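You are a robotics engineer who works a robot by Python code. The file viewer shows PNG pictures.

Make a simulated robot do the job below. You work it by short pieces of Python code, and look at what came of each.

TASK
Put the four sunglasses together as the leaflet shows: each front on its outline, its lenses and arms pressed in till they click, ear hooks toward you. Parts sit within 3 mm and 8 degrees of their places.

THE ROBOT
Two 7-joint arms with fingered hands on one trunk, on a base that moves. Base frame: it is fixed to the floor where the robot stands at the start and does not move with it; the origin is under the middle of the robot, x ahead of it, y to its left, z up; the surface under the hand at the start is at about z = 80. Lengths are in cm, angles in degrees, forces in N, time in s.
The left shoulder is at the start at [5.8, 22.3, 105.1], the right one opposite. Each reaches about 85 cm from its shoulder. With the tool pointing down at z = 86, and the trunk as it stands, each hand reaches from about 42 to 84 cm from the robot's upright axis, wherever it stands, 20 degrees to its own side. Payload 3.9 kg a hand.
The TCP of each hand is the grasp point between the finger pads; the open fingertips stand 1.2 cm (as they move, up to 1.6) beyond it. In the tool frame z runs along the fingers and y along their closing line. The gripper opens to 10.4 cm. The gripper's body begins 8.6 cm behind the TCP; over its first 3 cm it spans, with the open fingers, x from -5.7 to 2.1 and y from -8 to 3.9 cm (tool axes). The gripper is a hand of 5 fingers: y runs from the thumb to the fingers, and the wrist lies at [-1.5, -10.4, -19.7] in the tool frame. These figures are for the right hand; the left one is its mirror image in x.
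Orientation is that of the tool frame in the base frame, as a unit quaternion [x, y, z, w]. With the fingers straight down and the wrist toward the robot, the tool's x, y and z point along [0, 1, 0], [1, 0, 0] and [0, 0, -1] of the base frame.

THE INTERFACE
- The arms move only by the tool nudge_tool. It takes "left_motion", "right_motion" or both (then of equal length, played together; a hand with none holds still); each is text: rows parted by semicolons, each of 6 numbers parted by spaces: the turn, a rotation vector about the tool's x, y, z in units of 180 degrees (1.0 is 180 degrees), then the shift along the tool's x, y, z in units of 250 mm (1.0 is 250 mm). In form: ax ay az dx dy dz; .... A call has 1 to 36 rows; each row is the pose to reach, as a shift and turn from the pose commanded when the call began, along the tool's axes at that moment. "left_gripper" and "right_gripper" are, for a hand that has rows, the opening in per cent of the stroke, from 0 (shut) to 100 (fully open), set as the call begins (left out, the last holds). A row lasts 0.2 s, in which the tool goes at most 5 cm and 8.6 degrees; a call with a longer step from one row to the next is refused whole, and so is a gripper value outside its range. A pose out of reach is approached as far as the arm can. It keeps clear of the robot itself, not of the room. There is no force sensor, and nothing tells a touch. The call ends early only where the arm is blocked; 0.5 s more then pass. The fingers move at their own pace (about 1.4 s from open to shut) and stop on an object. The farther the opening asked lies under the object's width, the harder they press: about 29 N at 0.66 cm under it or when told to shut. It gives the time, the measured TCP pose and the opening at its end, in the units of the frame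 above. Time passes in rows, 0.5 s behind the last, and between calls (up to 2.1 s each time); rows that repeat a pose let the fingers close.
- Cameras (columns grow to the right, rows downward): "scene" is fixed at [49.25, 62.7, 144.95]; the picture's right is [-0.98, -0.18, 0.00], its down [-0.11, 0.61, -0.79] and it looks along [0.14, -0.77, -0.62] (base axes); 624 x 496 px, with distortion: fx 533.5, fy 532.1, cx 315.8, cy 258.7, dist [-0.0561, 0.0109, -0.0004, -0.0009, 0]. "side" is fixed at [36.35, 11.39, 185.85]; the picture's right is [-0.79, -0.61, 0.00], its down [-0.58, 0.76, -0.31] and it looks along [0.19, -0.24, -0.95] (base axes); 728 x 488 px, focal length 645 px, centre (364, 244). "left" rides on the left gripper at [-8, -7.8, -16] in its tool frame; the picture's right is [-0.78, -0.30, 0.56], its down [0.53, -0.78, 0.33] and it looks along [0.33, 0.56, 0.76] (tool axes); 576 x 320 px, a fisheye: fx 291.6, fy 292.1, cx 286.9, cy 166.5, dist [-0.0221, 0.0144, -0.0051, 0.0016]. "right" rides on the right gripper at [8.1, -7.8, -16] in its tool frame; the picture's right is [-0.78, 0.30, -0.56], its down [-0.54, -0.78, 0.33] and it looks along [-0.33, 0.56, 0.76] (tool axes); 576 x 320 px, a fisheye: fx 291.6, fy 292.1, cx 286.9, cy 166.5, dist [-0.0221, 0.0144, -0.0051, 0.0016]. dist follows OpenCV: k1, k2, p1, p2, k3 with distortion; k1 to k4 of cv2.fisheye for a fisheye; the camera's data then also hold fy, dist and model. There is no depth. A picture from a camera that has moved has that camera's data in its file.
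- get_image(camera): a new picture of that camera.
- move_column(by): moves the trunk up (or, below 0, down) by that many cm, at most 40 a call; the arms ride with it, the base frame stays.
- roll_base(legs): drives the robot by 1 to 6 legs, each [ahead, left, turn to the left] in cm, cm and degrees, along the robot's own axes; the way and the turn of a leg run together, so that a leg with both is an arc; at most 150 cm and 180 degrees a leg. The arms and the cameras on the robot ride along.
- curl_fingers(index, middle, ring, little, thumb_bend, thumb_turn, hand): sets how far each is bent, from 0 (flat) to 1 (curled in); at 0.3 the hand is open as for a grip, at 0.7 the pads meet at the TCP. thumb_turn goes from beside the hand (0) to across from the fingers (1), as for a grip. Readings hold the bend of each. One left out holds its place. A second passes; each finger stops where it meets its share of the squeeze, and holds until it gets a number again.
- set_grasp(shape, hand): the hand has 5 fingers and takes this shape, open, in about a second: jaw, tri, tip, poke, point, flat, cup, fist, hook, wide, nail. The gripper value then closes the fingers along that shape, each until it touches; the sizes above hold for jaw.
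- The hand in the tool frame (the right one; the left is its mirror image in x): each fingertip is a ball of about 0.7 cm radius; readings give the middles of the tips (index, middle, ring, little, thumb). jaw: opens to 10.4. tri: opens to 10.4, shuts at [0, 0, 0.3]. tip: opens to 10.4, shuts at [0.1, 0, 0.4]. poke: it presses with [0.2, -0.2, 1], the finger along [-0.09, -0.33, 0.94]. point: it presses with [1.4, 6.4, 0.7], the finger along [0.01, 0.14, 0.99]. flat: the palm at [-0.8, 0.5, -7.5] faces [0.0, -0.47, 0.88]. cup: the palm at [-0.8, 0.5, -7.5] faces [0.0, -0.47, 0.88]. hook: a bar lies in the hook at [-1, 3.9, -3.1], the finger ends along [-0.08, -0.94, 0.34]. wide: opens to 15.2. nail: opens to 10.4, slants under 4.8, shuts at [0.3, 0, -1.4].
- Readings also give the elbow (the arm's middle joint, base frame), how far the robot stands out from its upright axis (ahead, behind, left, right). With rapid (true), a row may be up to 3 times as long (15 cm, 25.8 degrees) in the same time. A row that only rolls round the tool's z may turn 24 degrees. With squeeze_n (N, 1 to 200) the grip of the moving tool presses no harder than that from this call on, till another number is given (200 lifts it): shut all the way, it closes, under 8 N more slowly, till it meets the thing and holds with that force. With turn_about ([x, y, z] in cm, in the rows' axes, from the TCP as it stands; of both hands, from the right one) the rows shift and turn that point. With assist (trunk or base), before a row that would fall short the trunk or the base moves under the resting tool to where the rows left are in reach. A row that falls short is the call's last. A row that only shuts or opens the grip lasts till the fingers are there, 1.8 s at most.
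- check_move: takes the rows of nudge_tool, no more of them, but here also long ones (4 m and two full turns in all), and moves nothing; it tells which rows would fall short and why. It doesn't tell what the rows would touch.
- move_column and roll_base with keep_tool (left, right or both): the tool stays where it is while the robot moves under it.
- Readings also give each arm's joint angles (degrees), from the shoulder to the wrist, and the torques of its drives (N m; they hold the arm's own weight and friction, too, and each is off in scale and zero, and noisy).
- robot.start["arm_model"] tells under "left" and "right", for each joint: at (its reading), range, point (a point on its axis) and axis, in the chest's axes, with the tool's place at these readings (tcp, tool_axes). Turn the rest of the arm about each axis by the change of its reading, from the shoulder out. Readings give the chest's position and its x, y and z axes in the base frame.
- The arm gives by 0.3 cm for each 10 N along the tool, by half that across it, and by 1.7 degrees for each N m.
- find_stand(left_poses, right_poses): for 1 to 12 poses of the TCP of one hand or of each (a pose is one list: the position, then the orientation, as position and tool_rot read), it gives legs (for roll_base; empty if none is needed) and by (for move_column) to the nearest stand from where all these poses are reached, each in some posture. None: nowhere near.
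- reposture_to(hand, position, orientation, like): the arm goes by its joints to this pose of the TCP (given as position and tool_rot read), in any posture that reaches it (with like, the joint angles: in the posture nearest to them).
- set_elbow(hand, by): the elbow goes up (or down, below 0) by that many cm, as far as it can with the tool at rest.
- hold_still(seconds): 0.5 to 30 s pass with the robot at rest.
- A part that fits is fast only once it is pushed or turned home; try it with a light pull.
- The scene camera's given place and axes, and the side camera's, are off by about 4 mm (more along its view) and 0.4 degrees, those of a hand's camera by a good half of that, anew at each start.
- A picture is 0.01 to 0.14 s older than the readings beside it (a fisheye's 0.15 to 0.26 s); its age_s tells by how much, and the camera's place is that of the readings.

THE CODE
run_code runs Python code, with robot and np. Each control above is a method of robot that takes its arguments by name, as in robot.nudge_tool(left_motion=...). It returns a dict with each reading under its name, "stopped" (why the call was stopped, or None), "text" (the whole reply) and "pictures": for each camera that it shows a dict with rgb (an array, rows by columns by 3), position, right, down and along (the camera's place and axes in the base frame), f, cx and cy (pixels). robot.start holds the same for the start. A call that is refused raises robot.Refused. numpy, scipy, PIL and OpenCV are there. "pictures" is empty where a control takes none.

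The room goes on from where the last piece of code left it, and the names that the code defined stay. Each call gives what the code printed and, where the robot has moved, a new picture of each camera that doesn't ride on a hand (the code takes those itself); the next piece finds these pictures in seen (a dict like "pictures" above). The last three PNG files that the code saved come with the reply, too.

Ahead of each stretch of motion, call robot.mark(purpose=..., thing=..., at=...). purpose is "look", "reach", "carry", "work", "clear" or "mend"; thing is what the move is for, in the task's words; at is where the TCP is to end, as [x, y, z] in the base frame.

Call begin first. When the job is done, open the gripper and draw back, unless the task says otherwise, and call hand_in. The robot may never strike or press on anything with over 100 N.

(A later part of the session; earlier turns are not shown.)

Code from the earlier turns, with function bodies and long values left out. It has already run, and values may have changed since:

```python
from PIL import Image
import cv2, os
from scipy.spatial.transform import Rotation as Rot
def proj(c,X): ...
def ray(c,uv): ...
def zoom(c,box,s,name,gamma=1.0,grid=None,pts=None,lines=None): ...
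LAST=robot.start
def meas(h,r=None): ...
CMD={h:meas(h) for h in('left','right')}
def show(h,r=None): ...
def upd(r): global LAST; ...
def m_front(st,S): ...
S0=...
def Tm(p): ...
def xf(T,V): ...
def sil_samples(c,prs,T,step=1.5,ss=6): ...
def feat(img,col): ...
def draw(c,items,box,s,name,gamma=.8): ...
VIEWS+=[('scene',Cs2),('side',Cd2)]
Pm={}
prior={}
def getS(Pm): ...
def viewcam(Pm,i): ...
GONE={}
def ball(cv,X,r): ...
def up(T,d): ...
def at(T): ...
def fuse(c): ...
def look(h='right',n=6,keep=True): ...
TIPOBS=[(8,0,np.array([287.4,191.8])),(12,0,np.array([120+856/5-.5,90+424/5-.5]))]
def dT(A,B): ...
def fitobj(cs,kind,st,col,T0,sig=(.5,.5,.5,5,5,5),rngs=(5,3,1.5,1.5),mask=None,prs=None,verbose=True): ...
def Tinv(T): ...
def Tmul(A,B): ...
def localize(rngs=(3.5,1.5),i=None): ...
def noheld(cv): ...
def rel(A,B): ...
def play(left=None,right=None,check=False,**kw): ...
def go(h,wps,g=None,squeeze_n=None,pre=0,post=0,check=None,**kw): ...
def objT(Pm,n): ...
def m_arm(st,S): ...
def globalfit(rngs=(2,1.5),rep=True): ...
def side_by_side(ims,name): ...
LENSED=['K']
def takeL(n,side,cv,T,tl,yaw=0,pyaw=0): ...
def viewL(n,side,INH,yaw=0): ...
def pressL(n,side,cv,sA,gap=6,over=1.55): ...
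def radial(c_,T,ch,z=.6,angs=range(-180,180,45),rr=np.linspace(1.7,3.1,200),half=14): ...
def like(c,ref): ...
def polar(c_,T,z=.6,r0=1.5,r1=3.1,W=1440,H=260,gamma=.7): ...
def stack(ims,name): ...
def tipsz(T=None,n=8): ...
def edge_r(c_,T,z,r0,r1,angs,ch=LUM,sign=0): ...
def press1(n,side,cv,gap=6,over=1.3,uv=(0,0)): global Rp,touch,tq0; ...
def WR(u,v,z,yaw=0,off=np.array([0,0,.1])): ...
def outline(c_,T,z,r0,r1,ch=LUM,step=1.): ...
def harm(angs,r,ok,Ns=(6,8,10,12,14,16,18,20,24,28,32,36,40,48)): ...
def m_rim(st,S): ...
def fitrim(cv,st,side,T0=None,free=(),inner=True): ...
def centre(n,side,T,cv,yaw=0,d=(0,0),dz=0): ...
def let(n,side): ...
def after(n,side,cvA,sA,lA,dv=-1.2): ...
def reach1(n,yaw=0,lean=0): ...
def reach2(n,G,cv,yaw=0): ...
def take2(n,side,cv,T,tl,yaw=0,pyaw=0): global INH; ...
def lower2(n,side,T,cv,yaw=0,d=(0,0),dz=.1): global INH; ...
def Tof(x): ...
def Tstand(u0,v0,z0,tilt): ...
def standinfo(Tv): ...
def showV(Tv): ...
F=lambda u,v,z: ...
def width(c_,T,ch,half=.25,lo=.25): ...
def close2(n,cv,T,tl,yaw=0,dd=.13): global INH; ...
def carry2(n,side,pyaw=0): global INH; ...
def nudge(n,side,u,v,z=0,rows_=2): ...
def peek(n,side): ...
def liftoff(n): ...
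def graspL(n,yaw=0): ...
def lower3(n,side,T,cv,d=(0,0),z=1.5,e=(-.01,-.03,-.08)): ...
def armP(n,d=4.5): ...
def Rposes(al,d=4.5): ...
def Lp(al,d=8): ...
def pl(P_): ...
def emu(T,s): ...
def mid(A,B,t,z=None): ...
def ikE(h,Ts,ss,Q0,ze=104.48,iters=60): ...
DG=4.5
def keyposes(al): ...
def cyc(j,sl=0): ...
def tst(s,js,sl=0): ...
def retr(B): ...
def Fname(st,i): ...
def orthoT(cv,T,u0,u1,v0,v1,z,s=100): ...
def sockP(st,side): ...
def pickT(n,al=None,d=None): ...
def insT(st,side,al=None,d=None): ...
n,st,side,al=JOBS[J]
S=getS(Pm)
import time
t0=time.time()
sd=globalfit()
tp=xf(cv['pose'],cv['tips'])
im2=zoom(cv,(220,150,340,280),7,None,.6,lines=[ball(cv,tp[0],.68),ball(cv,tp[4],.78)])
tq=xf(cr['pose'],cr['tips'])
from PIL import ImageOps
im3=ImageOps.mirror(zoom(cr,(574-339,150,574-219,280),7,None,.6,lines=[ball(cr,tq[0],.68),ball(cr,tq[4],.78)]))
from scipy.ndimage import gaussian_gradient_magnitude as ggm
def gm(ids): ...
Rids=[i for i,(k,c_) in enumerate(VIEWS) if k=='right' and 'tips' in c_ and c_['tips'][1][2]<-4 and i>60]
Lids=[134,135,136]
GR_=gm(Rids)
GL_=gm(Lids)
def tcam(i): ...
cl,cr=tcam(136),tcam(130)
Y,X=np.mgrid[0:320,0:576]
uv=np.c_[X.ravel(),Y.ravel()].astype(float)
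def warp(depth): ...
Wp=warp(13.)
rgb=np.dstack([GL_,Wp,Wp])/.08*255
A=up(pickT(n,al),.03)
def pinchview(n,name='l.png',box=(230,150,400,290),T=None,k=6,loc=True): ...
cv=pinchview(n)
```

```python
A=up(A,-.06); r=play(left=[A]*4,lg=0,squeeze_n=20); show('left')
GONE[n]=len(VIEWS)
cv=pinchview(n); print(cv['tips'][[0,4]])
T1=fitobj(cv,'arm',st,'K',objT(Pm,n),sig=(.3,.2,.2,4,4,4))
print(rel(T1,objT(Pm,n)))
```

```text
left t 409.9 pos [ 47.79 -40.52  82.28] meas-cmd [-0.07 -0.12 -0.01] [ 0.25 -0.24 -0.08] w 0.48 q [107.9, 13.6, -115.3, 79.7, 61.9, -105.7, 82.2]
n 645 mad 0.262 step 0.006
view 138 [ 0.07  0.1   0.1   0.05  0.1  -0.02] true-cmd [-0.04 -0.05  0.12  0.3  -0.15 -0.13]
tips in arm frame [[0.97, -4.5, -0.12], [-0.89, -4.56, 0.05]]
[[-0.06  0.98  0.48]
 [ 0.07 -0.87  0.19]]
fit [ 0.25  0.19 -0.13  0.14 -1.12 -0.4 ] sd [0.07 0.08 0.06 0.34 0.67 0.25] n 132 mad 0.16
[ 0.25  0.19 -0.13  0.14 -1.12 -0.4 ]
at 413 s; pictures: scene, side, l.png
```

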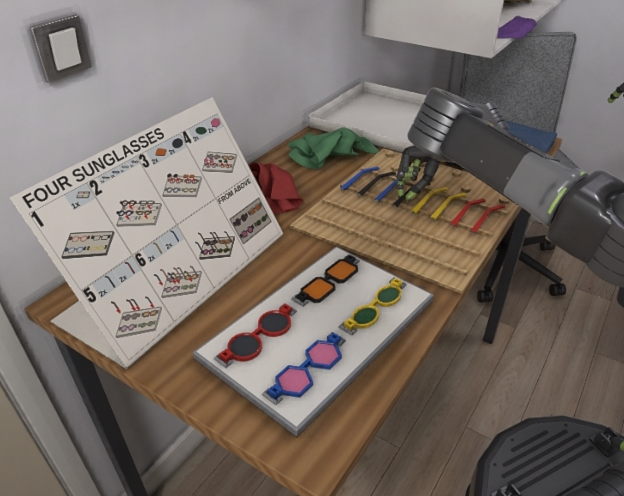

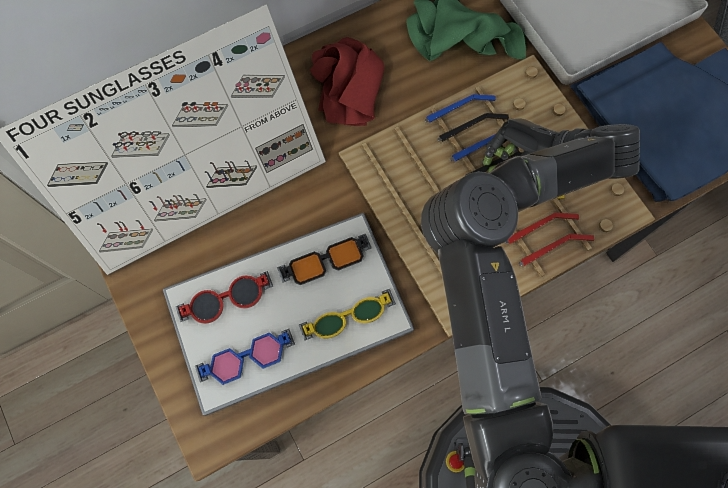

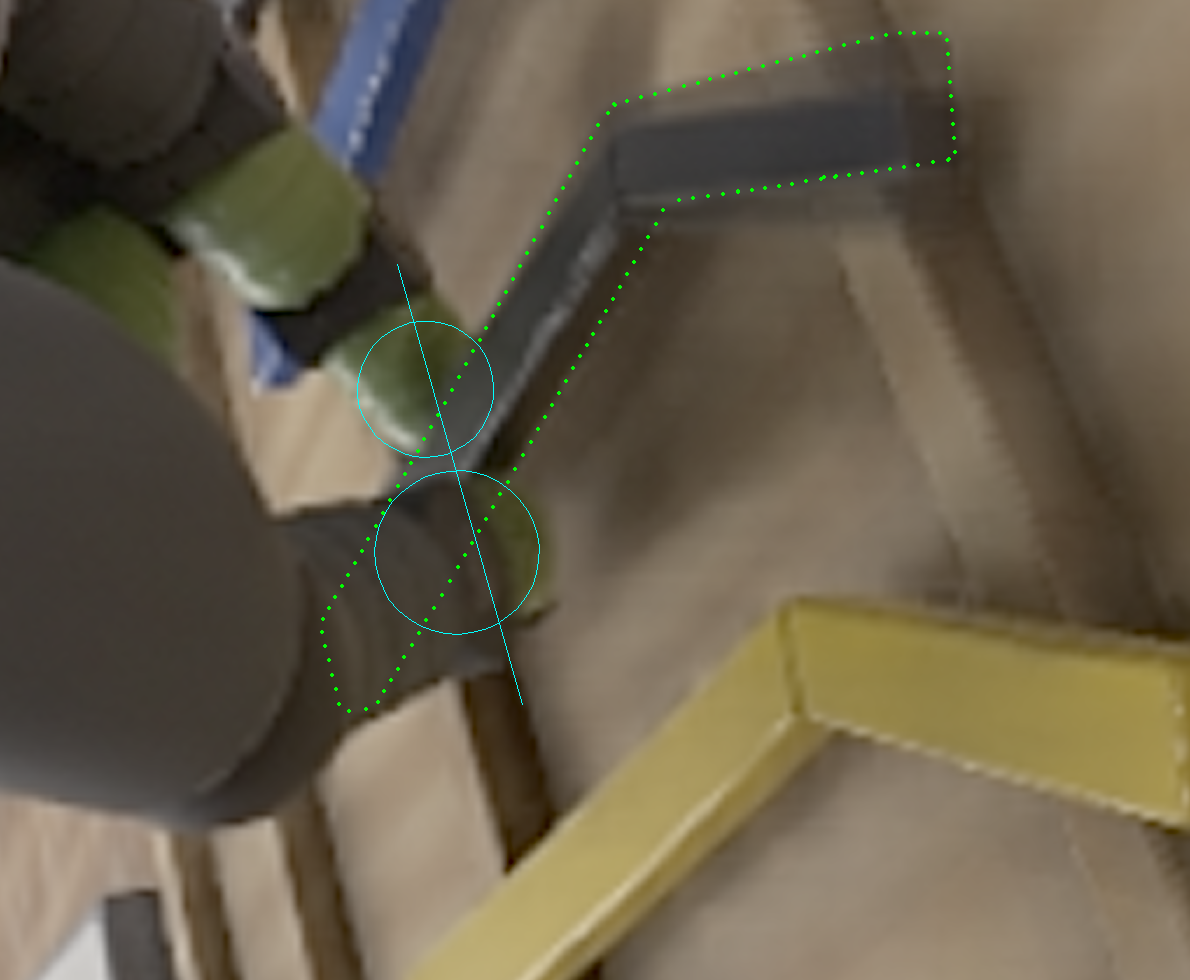

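```python
fr=[]
for i in range(8):
    r=robot.get_image(camera='left'); fr.append(r['pictures']['left']); print(r.get('time_s'),r['pictures']['left'].get('age_s'),r.get('left_gripper_width'),r.get('left_fingertips',[[0]]*5)[0],r.get('left_fingertips',[[0]]*5)[4])
q=sil_samples(cv,m_arm('K',S),objT(Pm,n),step=3.0)['p']
ims=[zoom(f,(260,145,380,255),3.3,None,.6,pts=q) for f in fr]
W=Image.new('RGB',(ims[0].width*4,ims[0].height*2)); [W.paste(im,(im.width*(k%4),im.height*(k//4))) for k,im in enumerate(ims)]; W.save('l.png')
```

```text
None 0.198 None [0] [0]
None 0.184 None [0] [0]
None 0.187 None [0] [0]
None 0.211 None [0] [0]
None 0.194 None [0] [0]
None 0.2 None [0] [0]
None 0.2 None [0] [0]
None 0.194 None [0] [0]
at 419 s; pictures: l.png
```

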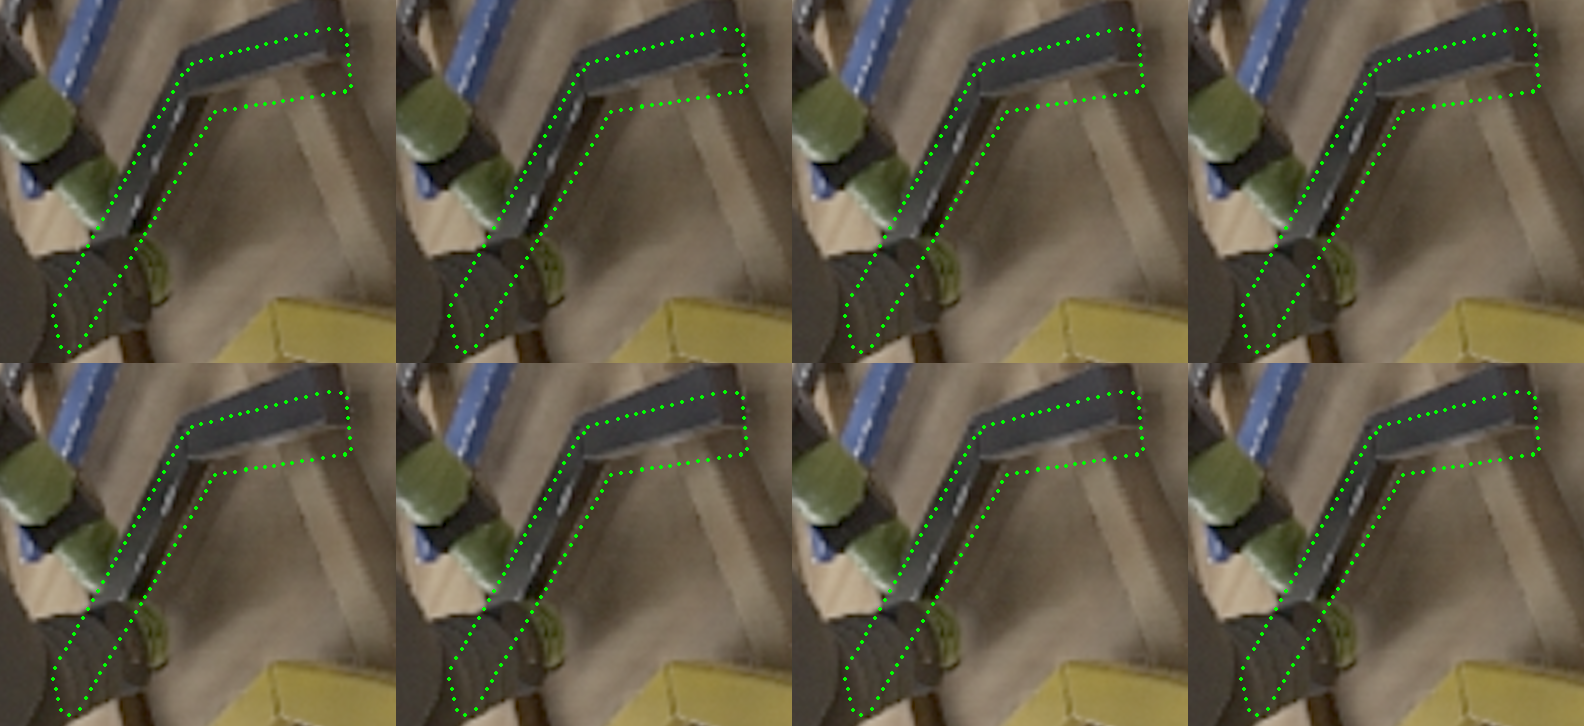

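```python
def withrgb(cv,rgb): d=dict(cv); d['rgb']=rgb; return d
T0=objT(Pm,n); P0=xf(T0,np.array([0,-DG,-.2]))
prsG=[(p+[0,DG],z0+.2,z1+.2) for p,z0,z1 in m_arm('K',S)]   # model with its origin at the pinch
TG=(P0,T0[1]); Tg=(P0,T0[1]@Rot.from_euler('z',3,degrees=True).as_matrix())
for a_,b_ in((0,2),(2,4),(4,6),(6,8),(0,8)):
    T1=fitobj(withrgb(cv,np.mean([f['rgb'] for f in fr[a_:b_]],0)),'arm',st,'K',Tg,sig=(.2,.1,.1,4,4,4),rngs=(7,4,2,1.5),prs=prsG,verbose=False); print(rel(T1,TG))
cvm=withrgb(cv,np.mean([f['rgb'] for f in fr],0))
zoom(cvm,(230,130,400,270),7,'l.png',.6,pts=sil_samples(cv,prsG,T1,step=2.5)['p'])
```

```text
[ 0.14  0.04 -0.09 -0.23 -3.51  3.05]
[ 0.39  0.17 -0.3  -1.32 -5.61  1.85]
[ 0.4   0.14 -0.31 -1.47 -5.46  1.59]
[ 0.4   0.14 -0.3  -1.49 -5.53  1.61]
[ 0.4   0.15 -0.3  -1.43 -5.7   1.75]
at 419 s; pictures: l.png
```

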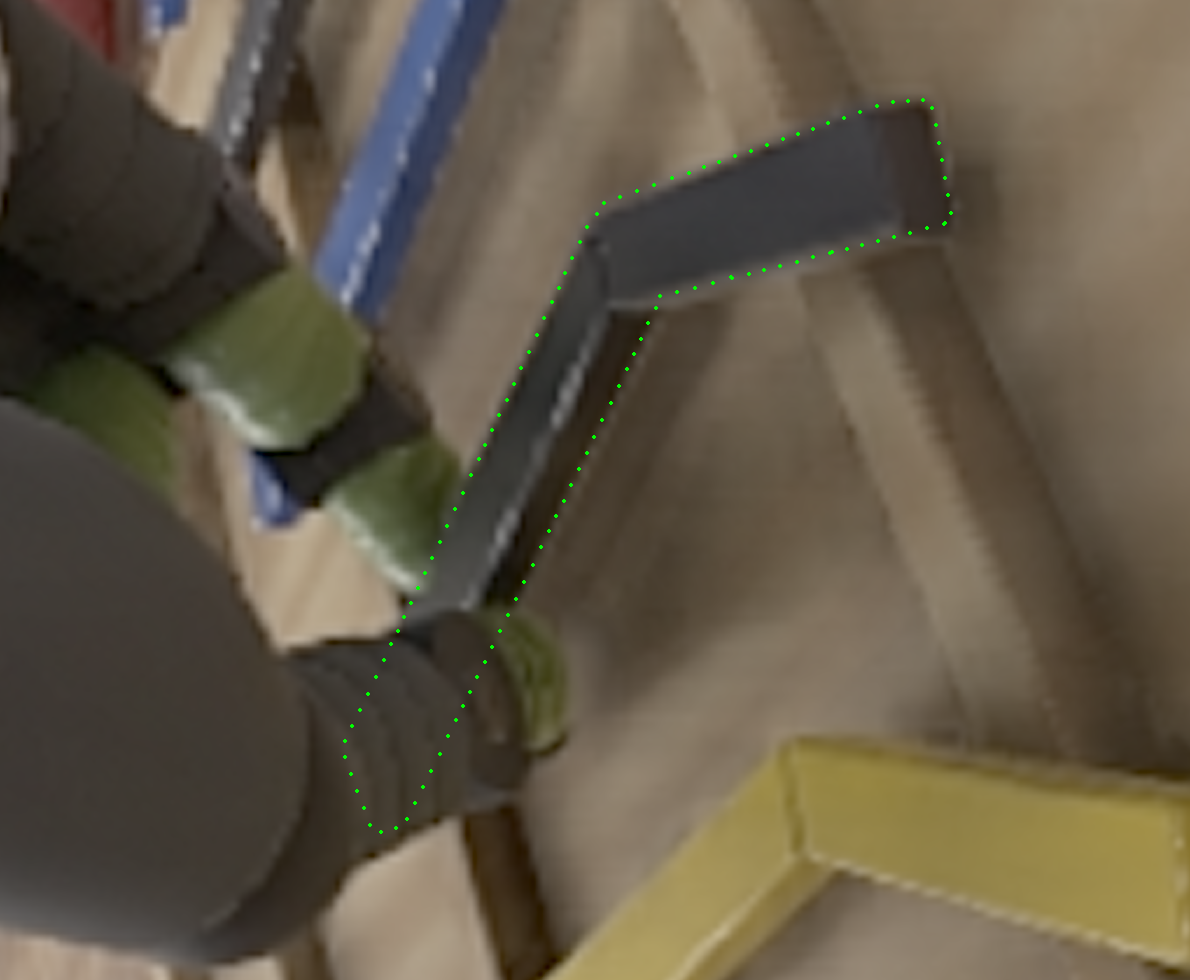

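```python
B=insT(st,side,al)
robot.mark(purpose='carry',thing='black arm',at=at(B))
go('left',[up(A,3.5)],vmax=1.5,acc=.5)
def frames(k=6,h='left'): return [robot.get_image(camera=h)['pictures'][h] for i in range(k)]
def lookS(k=6,skip=0):
    fr=frames(k+skip)[skip:]; c=dict(fr[-1]); c['rgb']=np.mean([f['rgb'].astype(np.float32) for f in fr],0); c['name']='left'
    c['pose']=meas('left'); c['tips']=np.array(LAST['left_fingertips']); c['cmd']=CMD['left']; c=fuse(c); c['lensed']=list(LENSED); VIEWS.append(('left',c)); return c,fr
c,fr=lookS(6,2); INH0=Tmul(Tinv(cv['pose']),Tg); c['held']=[(prsG,INH0)]; cv2_=localize()
Tg2=Tmul(cv2_['pose'],INH0)
q=sil_samples(cv2_,prsG,Tg2,step=3.0)['p']
side_by_side([zoom(f,(250,130,390,260),5,None,.6,pts=q) for f in (fr[0],fr[-1])],'l.png'); print(c['tips'][[0,4]])
```

```text
left t 421.6 pos [ 47.86 -40.49  85.68] meas-cmd [-0.   -0.09 -0.11] [ 0.23  0.05 -0.16] w 0.47 q [112.9, 13.3, -117.3, 80.4, 66.4, -105.1, 81.1]
n 756 mad 0.238 step 0.004
view 139 [ 0.04  0.05  0.05 -0.04  0.02  0.01] true-cmd [-0.01 -0.08 -0.02  0.2  -0.05 -0.18]
[[-0.1   0.96  0.27]
 [-0.22 -0.85  0.19]]
at 426 s; pictures: scene, side, l.png
```

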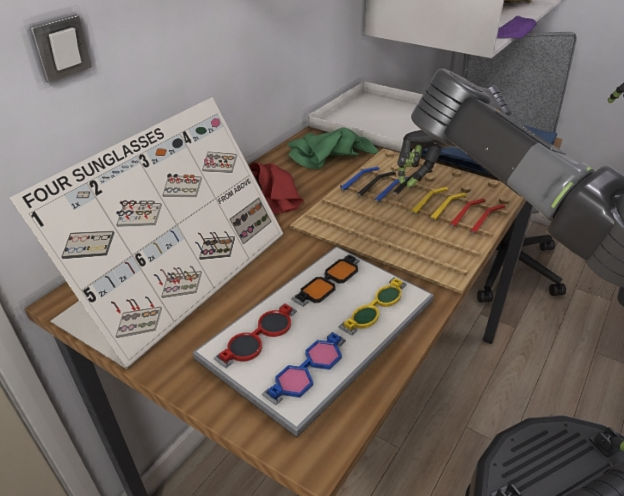

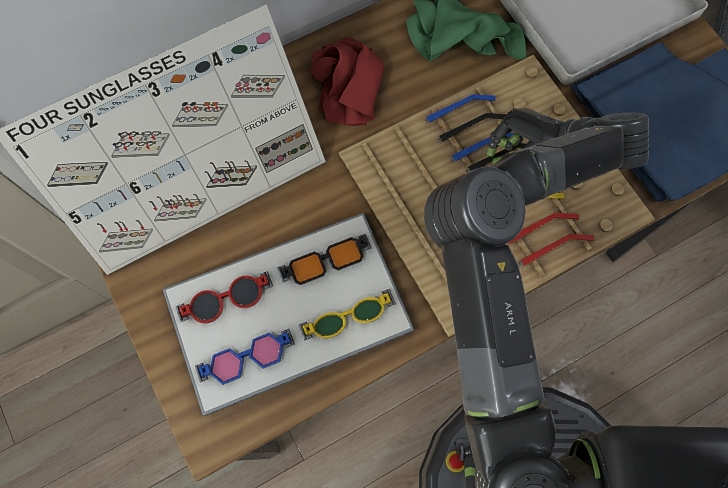

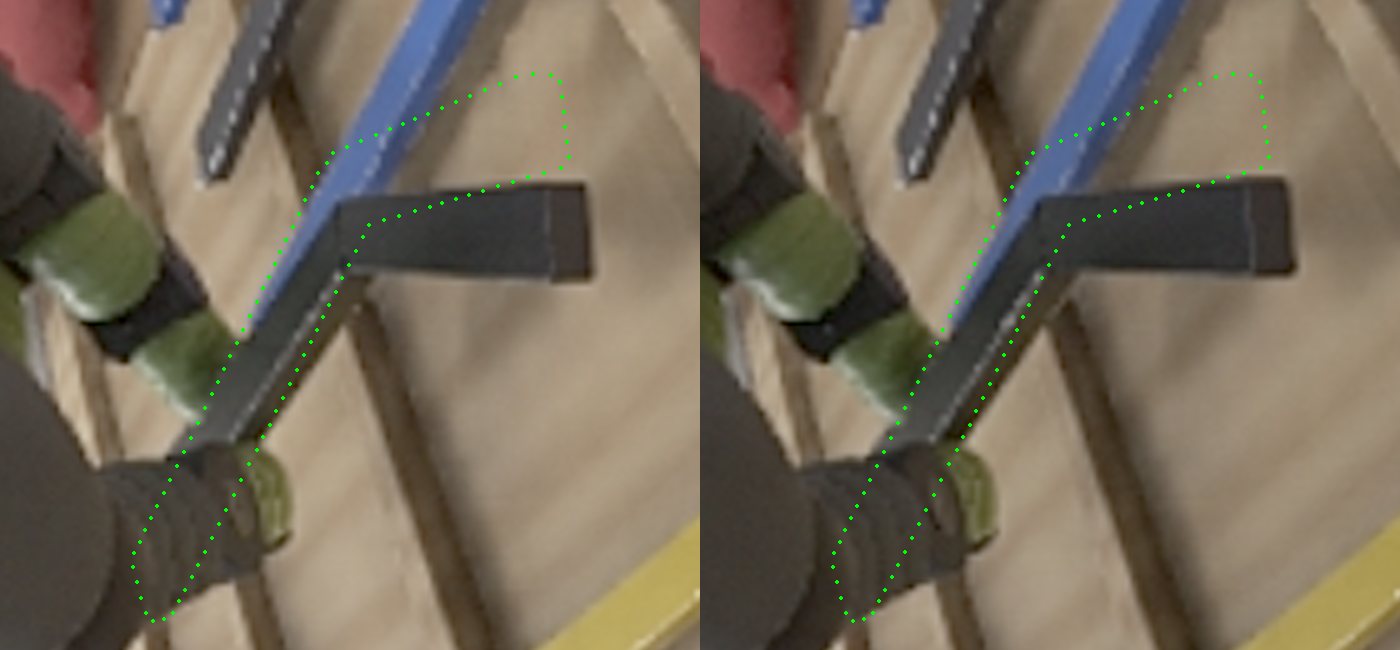

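```python
def hooktrack(fr,ref=None,box=(335,140,390,215)):
    out=[]
    for f in fr:
        g=np.asarray(f['rgb'],np.float32)[box[1]:box[3],box[0]:box[2]]; w=np.clip((75-g[...,0])/35,0,1)*(g[...,2]<75); yy,xx=np.mgrid[box[1]:box[3],box[0]:box[2]]
        out.append([(w*xx).sum()/w.sum(),(w*yy).sum()/w.sum(),w.sum()])
    return np.round(out,2)
print(hooktrack(fr).tolist())
fr2=frames(16); print(hooktrack(fr2).tolist())
r=upd(robot.hold_still(seconds=.5)); print(r['left_fingertips'],r['left_bend'],r['left_gripper_width'],r['time_s'])
side_by_side([zoom(f,(250,130,390,260),5,None,.6,pts=q) for f in (fr2[0],fr2[-1])],'l.png')
```

```text
[[349.23, 172.06, 755.63], [348.97, 174.54, 839.0], [349.29, 174.21, 787.17], [349.44, 171.35, 771.83], [349.47, 170.89, 832.46], [349.65, 170.89, 854.6]]
[[349.52, 164.45, 765.2], [349.69, 164.44, 785.0], [349.65, 164.45, 781.03], [349.5, 164.65, 735.6], [349.65, 164.45, 780.83], [349.56, 164.49, 765.4], [349.87, 164.46, 796.97], [350.1, 164.49, 815.71], [349.58, 164.54, 765.51], [350.46, 164.7, 846.11], [349.51, 164.53, 757.66], [349.97, 164.48, 806.69], [349.5, 164.61, 741.74], [350.17, 164.51, 821.06], [351.0, 164.95, 886.86], [349.75, 165.06, 699.54]]
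[[-0.13, 0.99, 0.38], [0.92, -0.19, -5.79], [2.47, -0.43, -6.55], [3.67, -0.44, -7.08], [-0.04, -0.87, 0.29]] [0.67, 1.0, 1.0, 1.0, 0.7, 1.0] 0.39 437.1
at 437 s; pictures: scene, side, l.png
```

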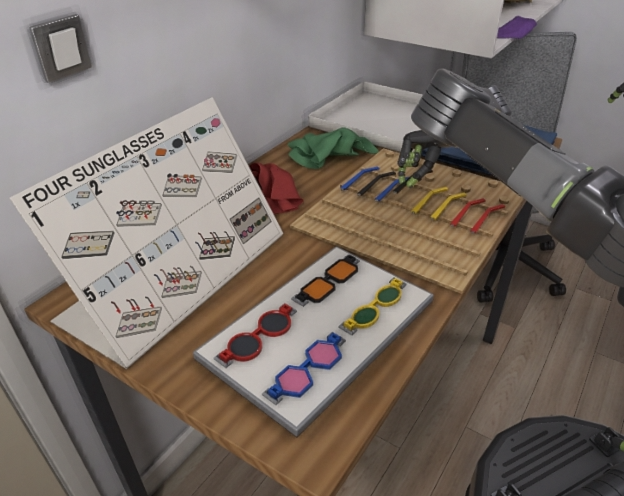

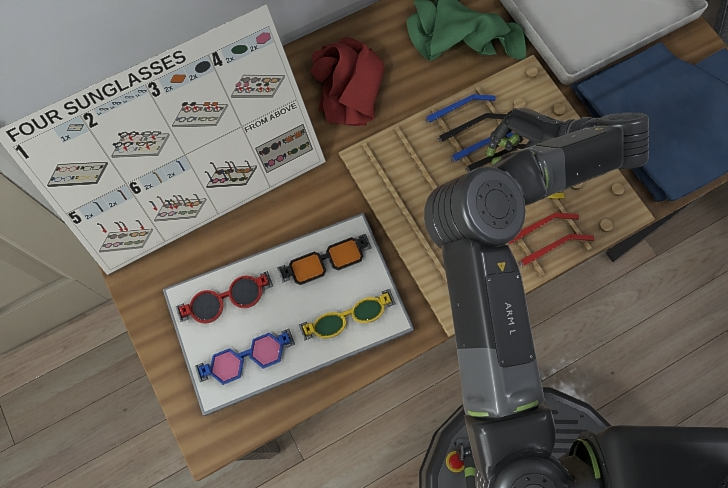

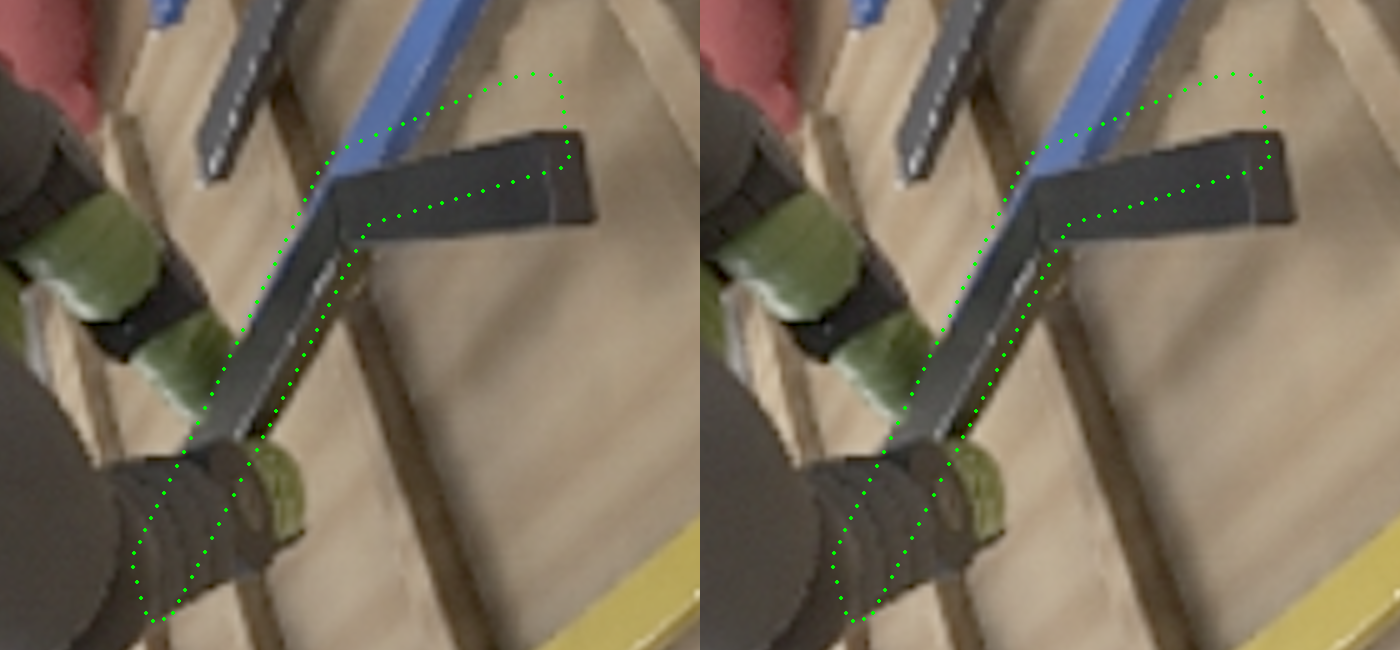

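```python
fr3=frames(8); print(hooktrack(fr3).tolist())
cvm=withrgb(cv2_,np.mean([f['rgb'] for f in fr3],0)); cvm=noheld(cvm)
Tg3=(Tg2[0],Tg2[1]@Rot.from_euler('z',-3.5,degrees=True).as_matrix())
def notblue(cv,s_,V):
    q=np.round(s_['p']+3*s_['n']).astype(int); f=cv['rgb'][q[:,1],q[:,0]]; return f[:,2]>f[:,0]
T1=fitobj(cvm,'arm',st,'K',Tg3,sig=(.1,.1,.1,4,6,4),rngs=(8,4,2,1.5),prs=prsG,mask=notblue)
INH=Tmul(Tinv(cvm['pose']),T1); NOM=Tmul(Tinv(pickT(n,al)),TG); print(rel(INH,NOM))
zoom(cvm,(250,130,390,260),7,'l.png',.6,pts=sil_samples(cvm,prsG,T1,step=2.5)['p'])
```

```text
[[349.14, 166.99, 764.71], [349.3, 159.48, 739.09], [348.79, 155.72, 646.43], [348.94, 155.76, 672.4], [349.5, 156.04, 710.83], [349.26, 158.9, 733.89], [350.01, 159.32, 785.91], [349.07, 158.8, 721.91]]
fit [ 0.08 -0.21 -0.1  -2.55 -5.55  0.73] sd [0.04 0.06 0.03 0.3  0.67 0.21] n 178 mad 0.18
[ 0.09 -0.15 -0.19 -2.91 -5.51  0.38]
at 443 s; pictures: l.png
```

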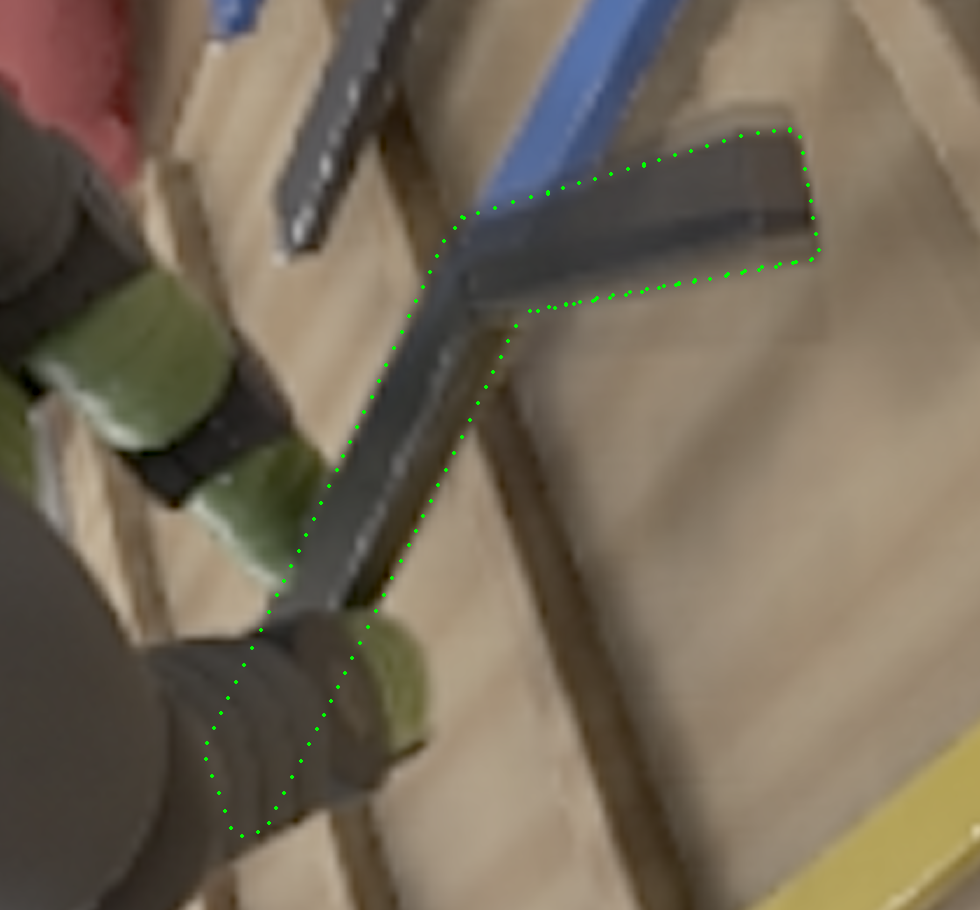

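```python
def tiptrack(fr):
    out=[]
    for f in fr:
        g=np.asarray(f['rgb'],np.float32); gr=np.clip((g[...,1]-g[...,0]+3)/8,0,1)*(g[...,1]-g[...,2]>12); o=[]
        for x0,y0,x1,y1 in((296,214,320,245),(262,165,290,196)):
            w=gr[y0:y1,x0:x1]; yy,xx=np.mgrid[y0:y1,x0:x1]; o+=[(w*xx).sum()/w.sum(),(w*yy).sum()/w.sum()]
        out.append(o)
    return np.round(out,1)
def watch(k=12):
    f=frames(k); h=hooktrack(f); t=tiptrack(f); print('hook y',h[:,1].round(1).tolist()); print('thumb x',t[:,0].tolist()); print('thumb y',t[:,1].tolist()); print('index y',t[:,3].tolist()); return f
for f_ in(fr,fr3): print(hooktrack(f_)[:,1].round(1).tolist(),tiptrack(f_).T.tolist())
r=play(left=[CMD['left']],squeeze_n=9); print(r['left_fingertips'][0],r['left_fingertips'][4],r['left_bend'],r['left_gripper_width'])
f=watch(14)
```

```text
[172.1, 174.5, 174.2, 171.4, 170.9, 170.9] [[300.5, 300.4, 299.9, 302.3, 302.1, 302.3], [222.9, 223.7, 222.4, 224.5, 224.0, 224.9], [270.4, 270.5, 270.4, 270.4, 270.4, 270.4], [182.5, 182.4, 182.7, 182.4, 182.7, 182.6]]
[167.0, 159.5, 155.7, 155.8, 156.0, 158.9, 159.3, 158.8] [[301.6, 304.3, 305.2, 305.8, 305.1, 304.0, 303.8, 303.9], [222.1, 223.3, 223.6, 224.6, 223.2, 222.5, 222.6, 222.7], [270.5, 270.7, 270.5, 270.3, 270.5, 270.6, 270.4, 270.6], [182.7, 183.0, 182.8, 182.9, 182.9, 183.1, 183.0, 183.0]]
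[-0.13, 0.99, 0.38] [-0.04, -0.87, 0.29] [0.67, 1.0, 1.0, 1.0, 0.7, 1.0] 0.39
hook y [167.0, 163.0, 163.4, 163.2, 163.3, 163.2, 163.2, 163.2, 163.5, 163.6, 163.5, 164.1, 163.5, 163.6]
thumb x [302.3, 301.6, 304.4, 304.2, 304.2, 304.4, 303.2, 303.2, 302.9, 303.3, 302.7, 303.1, 303.7, 303.3]
thumb y [221.8, 221.8, 224.6, 224.7, 224.4, 224.9, 222.8, 223.5, 223.6, 223.8, 223.4, 223.7, 224.6, 223.8]
index y [182.0, 182.9, 182.7, 182.7, 182.7, 182.8, 182.8, 182.8, 182.7, 182.6, 182.7, 182.6, 182.6, 182.5]
at 454 s; pictures: scene, side
```

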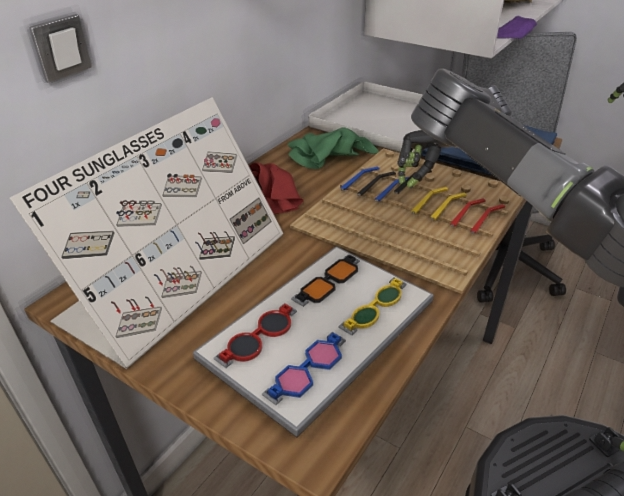

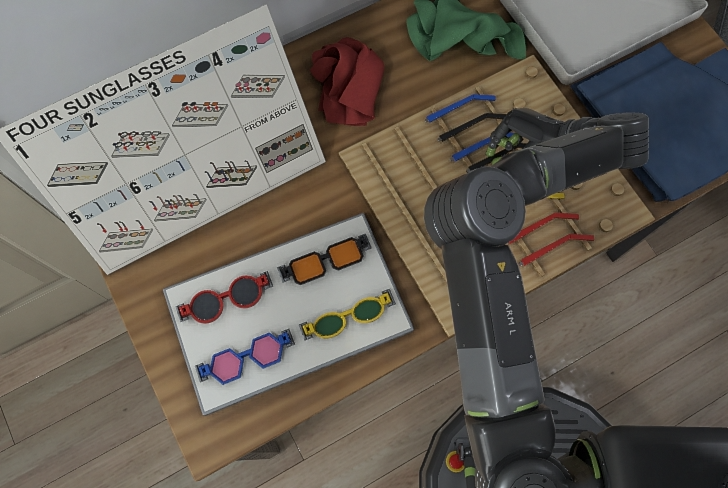

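```python
cvm=noheld(withrgb(cv2_,np.mean([x['rgb'] for x in f[3:]],0)))
T1=fitobj(cvm,'arm',st,'K',Tg3,sig=(.1,.1,.1,4,6,4),rngs=(8,4,2,1.5),prs=prsG,mask=notblue)
INH=Tmul(Tinv(cvm['pose']),T1); print(rel(INH,NOM))
RUP=np.array([[1,0,0],[0,0,1],[0,-1,0.]])
def goalT(st,side,h=0): return (sockP(st,side)+[0,0,DG+h],objT(Pm,'F'+st)[1]@RUP)
H=Tmul(goalT(st,side,1.8),Tinv(INH)); print(dT(H,up(B,1.8)))
go('left',[mid(CMD['left'],H,.25,91),mid(CMD['left'],H,.85,93),H],post=6,vmax=3.0,wmax=6)
c,fr=lookS(8,1); c['held']=[(prsG,INH)]; cv=localize(); print(hooktrack(fr)[:,1].tolist(),LAST['left_elbow'])
items=[(m_front(s_,S),objT(Pm,'F'+s_)) for s_ in 'KYR']+[(prsG,Tmul(cv['pose'],INH))]
stack([zoom(cv,(0,0,576,320),2.5,None,.7),draw(cv,items,(180,120,420,320),5,None,.7)],'l.png')
```

```text
fit [ 0.02 -0.13 -0.07 -1.28 -4.6  -0.46] sd [0.04 0.06 0.03 0.3  0.64 0.17] n 198 mad 0.23
[ 0.03 -0.07 -0.16 -1.63 -4.58 -0.81]
[ 0.1   0.15 -0.06  1.82 -0.13 -4.61]
left t 462.1 pos [ 57.32 -15.09  89.2 ] meas-cmd [ 0.09 -0.14  0.  ] [ 0.09 -0.24  0.04] w 0.57 q [126.3, 112.1, -115.3, 114.9, 106.2, -38.4, 33.9]
n 863 mad 0.334 step 0.003
view 140 [-0.02 -0.03 -0.14  0.01 -0.02  0.03] true-cmd [ 0.12 -0.21 -0.18  0.1  -0.23  0.18]
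[161.83, 161.84, 161.81, 161.92, 171.43, 170.2, 169.83, 169.81] [39.1, 28.66, 99.3]
at 467 s; pictures: scene, side, l.png
```

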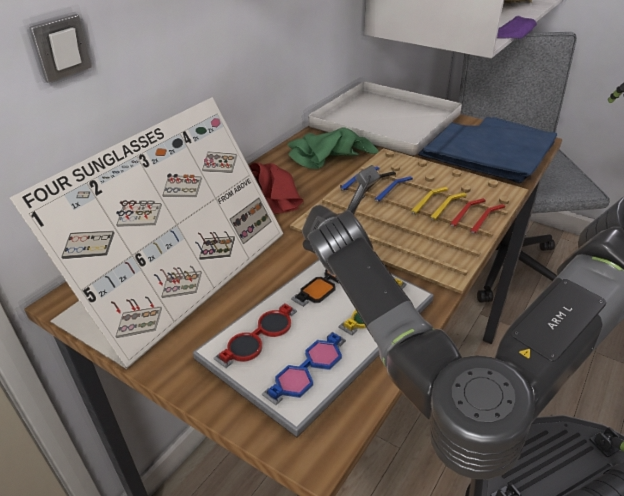

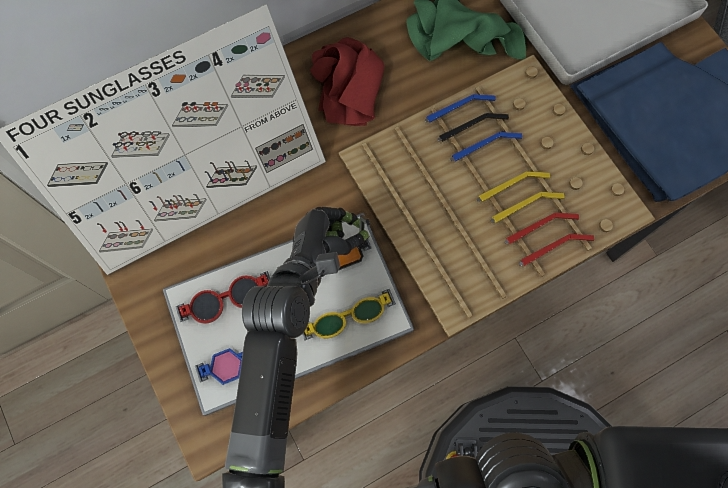

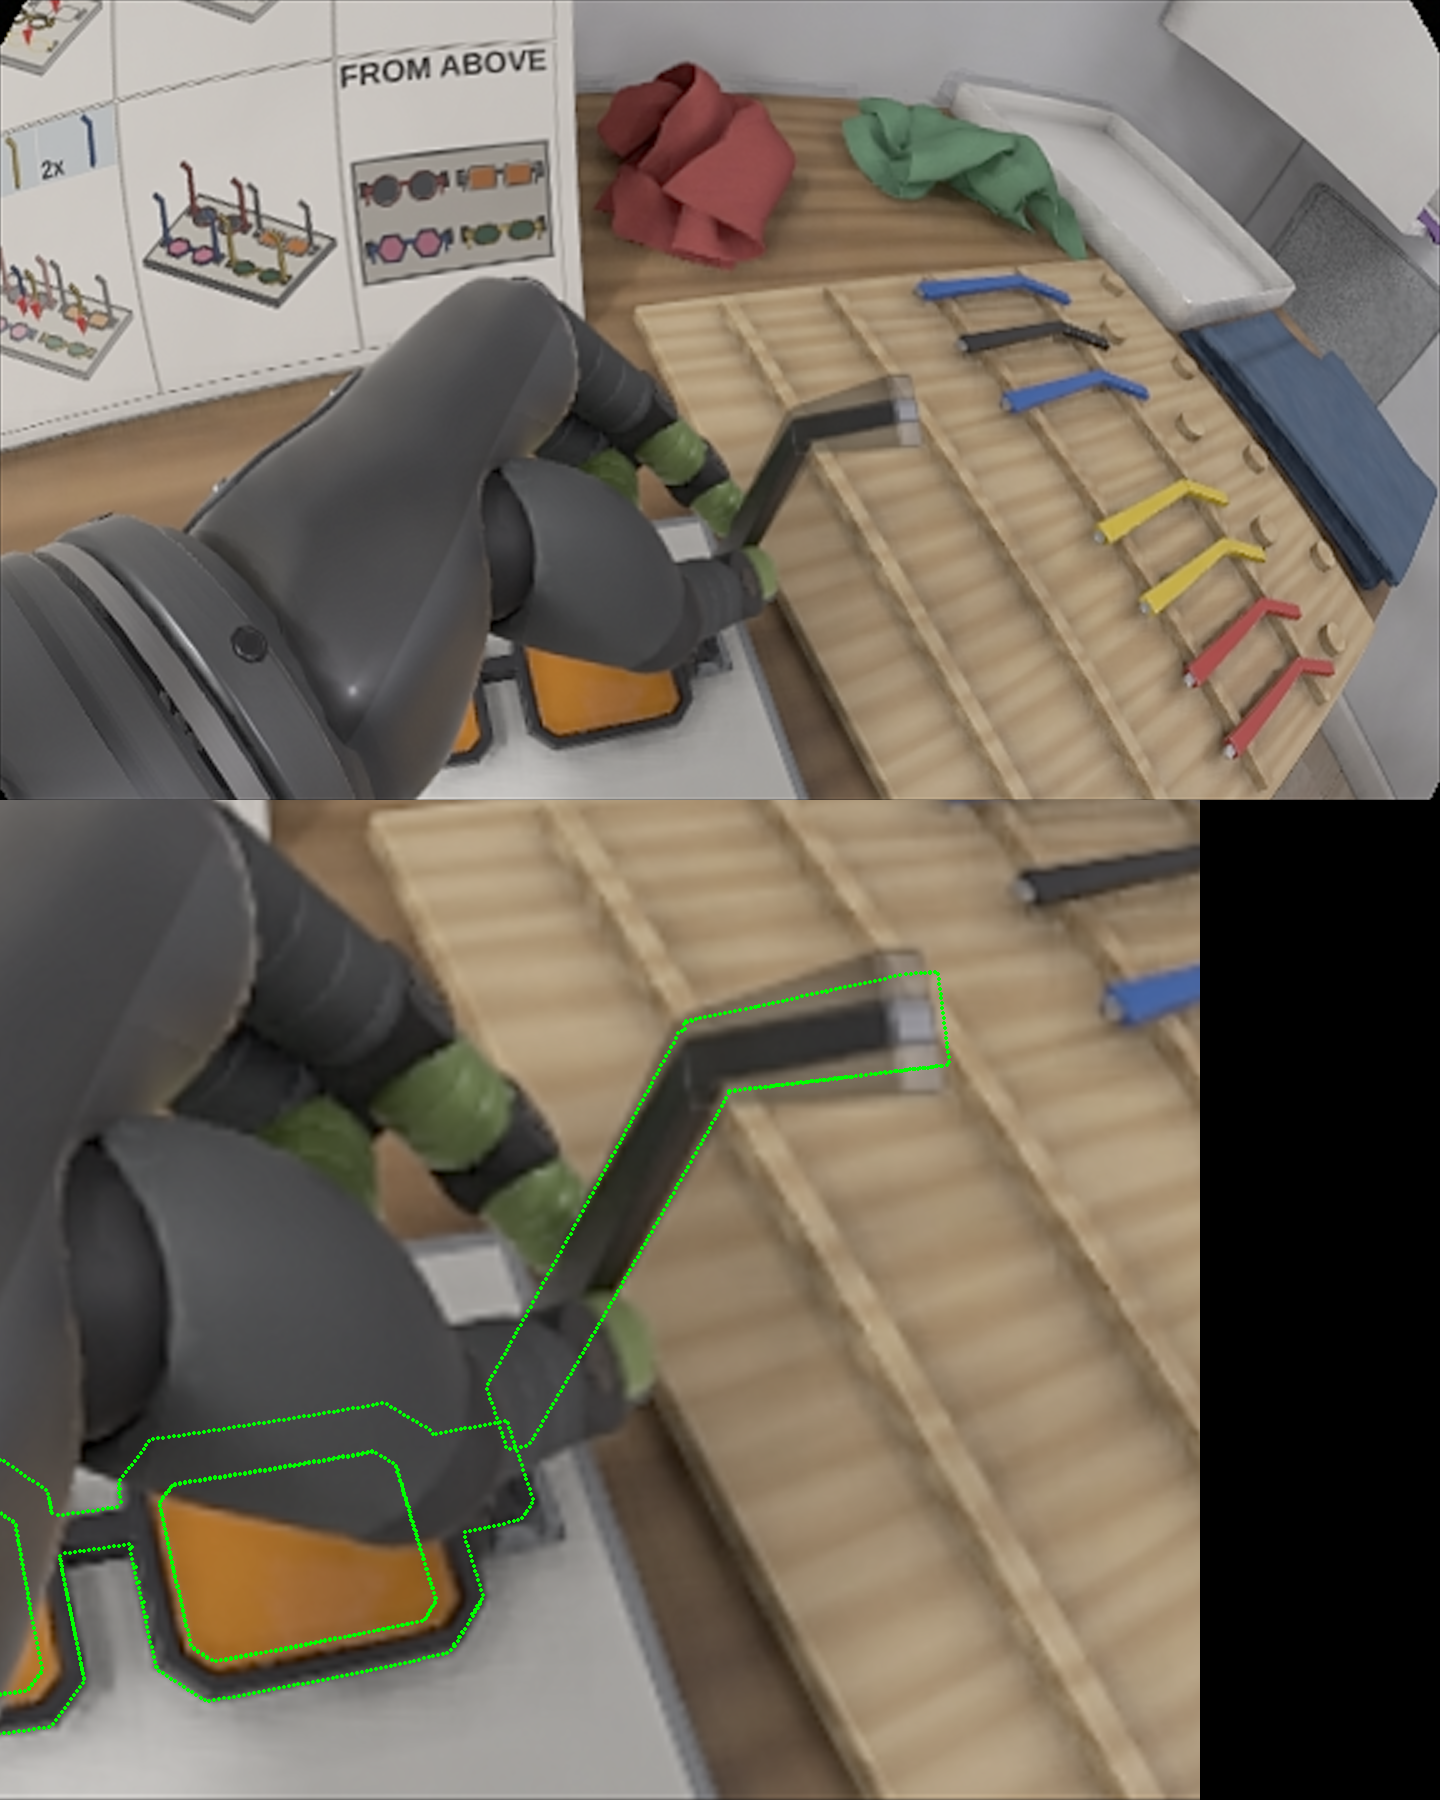

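```python
def hooky(f,x=352):
    g=np.asarray(f['rgb'],np.float32)[135:200,x-4:x+4,0].mean(1); w=np.clip((110-g)/60,0,1); return (w*np.arange(135,200)).sum()/w.sum()
def watch(k=12):
    f=frames(k); t=tiptrack(f); print('hook y',[round(float(hooky(x)),1) for x in f]); print('thumb x',t[:,0].tolist()); return f
f=watch(30)
side_by_side([zoom(x,(215,130,390,290),4,None,.6) for x in (fr[0],fr[-1])],'l.png')
```

```text
hook y [164.5, 164.5, 166.6, 166.6, 166.6, 166.6, 166.6, 166.6, 166.6, 166.6, 166.6, 166.6, 166.3, 166.6, 166.6, 166.6, 166.5, 159.4, 155.8, 163.6, 163.6, 163.5, 163.2, 163.6, 163.7, 163.6, 163.6, 163.6, 163.6, 163.7]
thumb x [305.6, 305.5, 304.8, 304.8, 304.8, 304.8, 304.7, 304.7, 304.8, 304.7, 304.8, 304.8, 305.0, 304.9, 304.8, 304.8, 304.8, 305.8, 306.1, 304.7, 304.7, 304.7, 304.8, 304.7, 304.6, 304.7, 304.7, 304.7, 304.7, 304.6]
at 485 s; pictures: l.png
```

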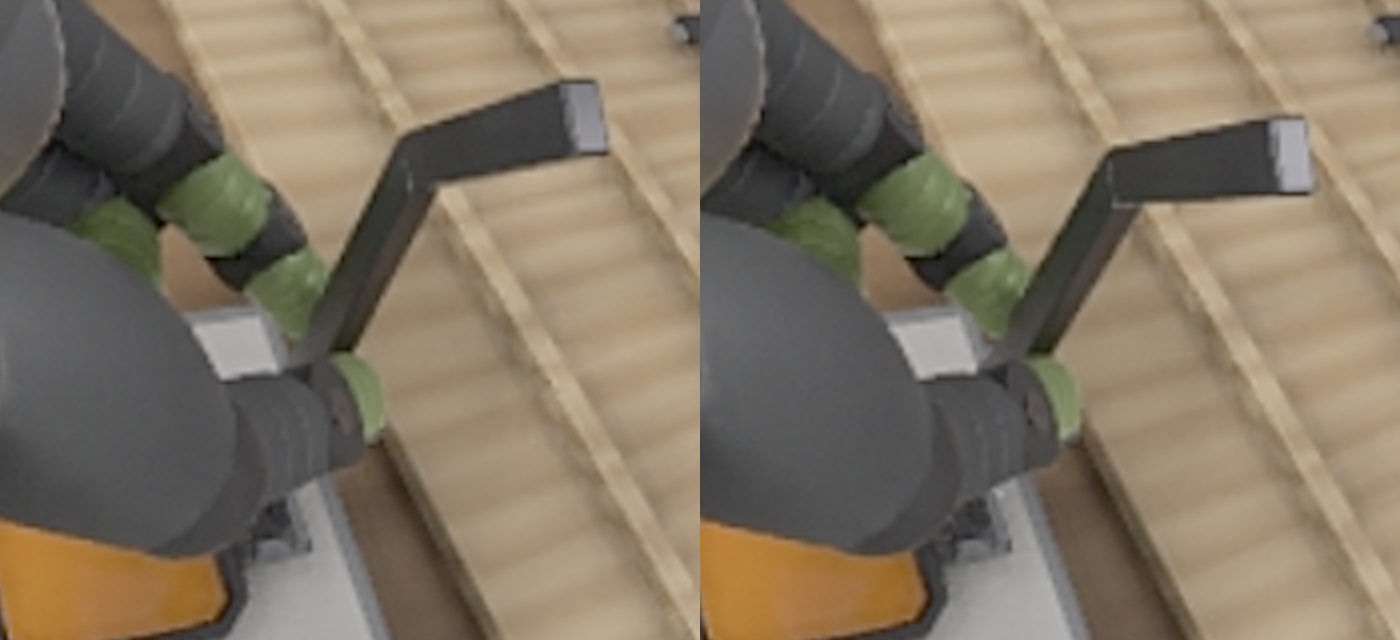

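```python
_feat0=globals().get('_feat0',feat)
def feat(img,col):
    if col=='Kc': g=np.asarray(img,np.float32); return -(g[...,0]-.65*g[...,2])*1.4
    return _feat0(img,col)
Pm[('bias','left','Kc')]=0.
print('bias',{k:round(Pm[('bias','left',k)],2) for k in'KRYB'})
VIEWS[-1][1]['rgb']=np.mean([x['rgb'].astype(np.float32) for x in f[19:]],0); cv=localize((2,1.5,1.5)); iH=len(VIEWS)-1
def pegrel(T,st,side):
    F=objT(Pm,'F'+st); X=xf(T,np.array([0,DG+.5,0])); return np.round(F[1].T@(X-sockP(st,side)),2)
def inhand(cv,rgb,I0,col,sig=(.1,.1,.1,4,6,4),rngs=(8,4,2,1.5),mask=None,verbose=False):
    cvm=noheld(withrgb(cv,rgb)); T=fitobj(cvm,'arm','K',col,Tmul(cv['pose'],I0),sig=sig,rngs=rngs,prs=prsG,mask=mask,verbose=verbose); return Tmul(Tinv(cv['pose']),T)
I0=Tmul(NOM,(np.array([.03,-.05,-.1]),Rot.from_rotvec(np.radians([-1.5,-4.5,-.8])).as_matrix()))
for nm,ff in(('161.8',fr[:4]),('169.8',fr[6:]),('166.6',f[2:17]),('163.6',f[19:])):
    for col in('K','Kc'):
        I=inhand(cv,np.mean([x['rgb'] for x in ff],0),I0,col); print(nm,col,rel(I,NOM),'peg',pegrel(Tmul(cv['pose'],I),st,side))
draw(cv,[(m_front('K',S),objT(Pm,'FK')),(prsG,Tmul(cv['pose'],I))],(180,135,390,315),7,'l.png',.6)
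Tf=fitobj(cv,'front','K','K',objT(Pm,'FK'),sig=(.15,.15,.02,.05,.05,.4),rngs=(2,1.5,1.5),mask=lambda cv,s_,V:np.sum(s_['n']*(s_['p']-proj(cv,xf(objT(Pm,'FK'),np.c_[0*V[s_['a'],0],np.sign(V[s_['a'],1])*S['dl'],V[s_['a'],2]]))),1)<0)
```

```text
bias {'K': np.float64(0.17), 'R': np.float64(0.24), 'Y': np.float64(0.31), 'B': np.float64(0.26)}
n 856 mad 0.33 step 0.001
n 855 mad 0.336 step 0.0
view 140 [-0.02 -0.04 -0.14  0.01 -0.02  0.03] true-cmd [ 0.12 -0.21 -0.18  0.11 -0.23  0.18]
161.8 K [-0.03 -0.05 -0.11 -1.27 -3.28  1.19] peg [-0.   -0.01  1.1 ]
161.8 Kc [-0.07 -0.11 -0.08 -1.48 -3.37  1.19] peg [-0.05  0.    1.16]
169.8 K [-0.09 -0.09 -0.02 -0.83 -0.97 -1.75] peg [0.2  0.11 1.15]
169.8 Kc [-0.14 -0.16  0.01 -1.   -1.1  -1.75] peg [0.15 0.13 1.22]
166.6 K [ 0.07  0.1  -0.28 -3.1   2.02 -1.1 ] peg [ 0.26 -0.35  0.95]
166.6 Kc [-0.11 -0.19 -0.04 -1.54 -2.48 -1.14] peg [0.12 0.03 1.24]
163.6 K [-0.06 -0.05 -0.05 -0.77 -3.87  0.45] peg [0.03 0.1  1.11]
163.6 Kc [-0.1  -0.12 -0.03 -1.17 -3.59  0.31] peg [0.01 0.08 1.18]
fit [ 0.    0.    0.   -0.    0.    0.04] sd [0.02 0.01 0.02 0.05 0.05 0.27] n 79 mad 0.15
at 485 s; pictures: l.png
```

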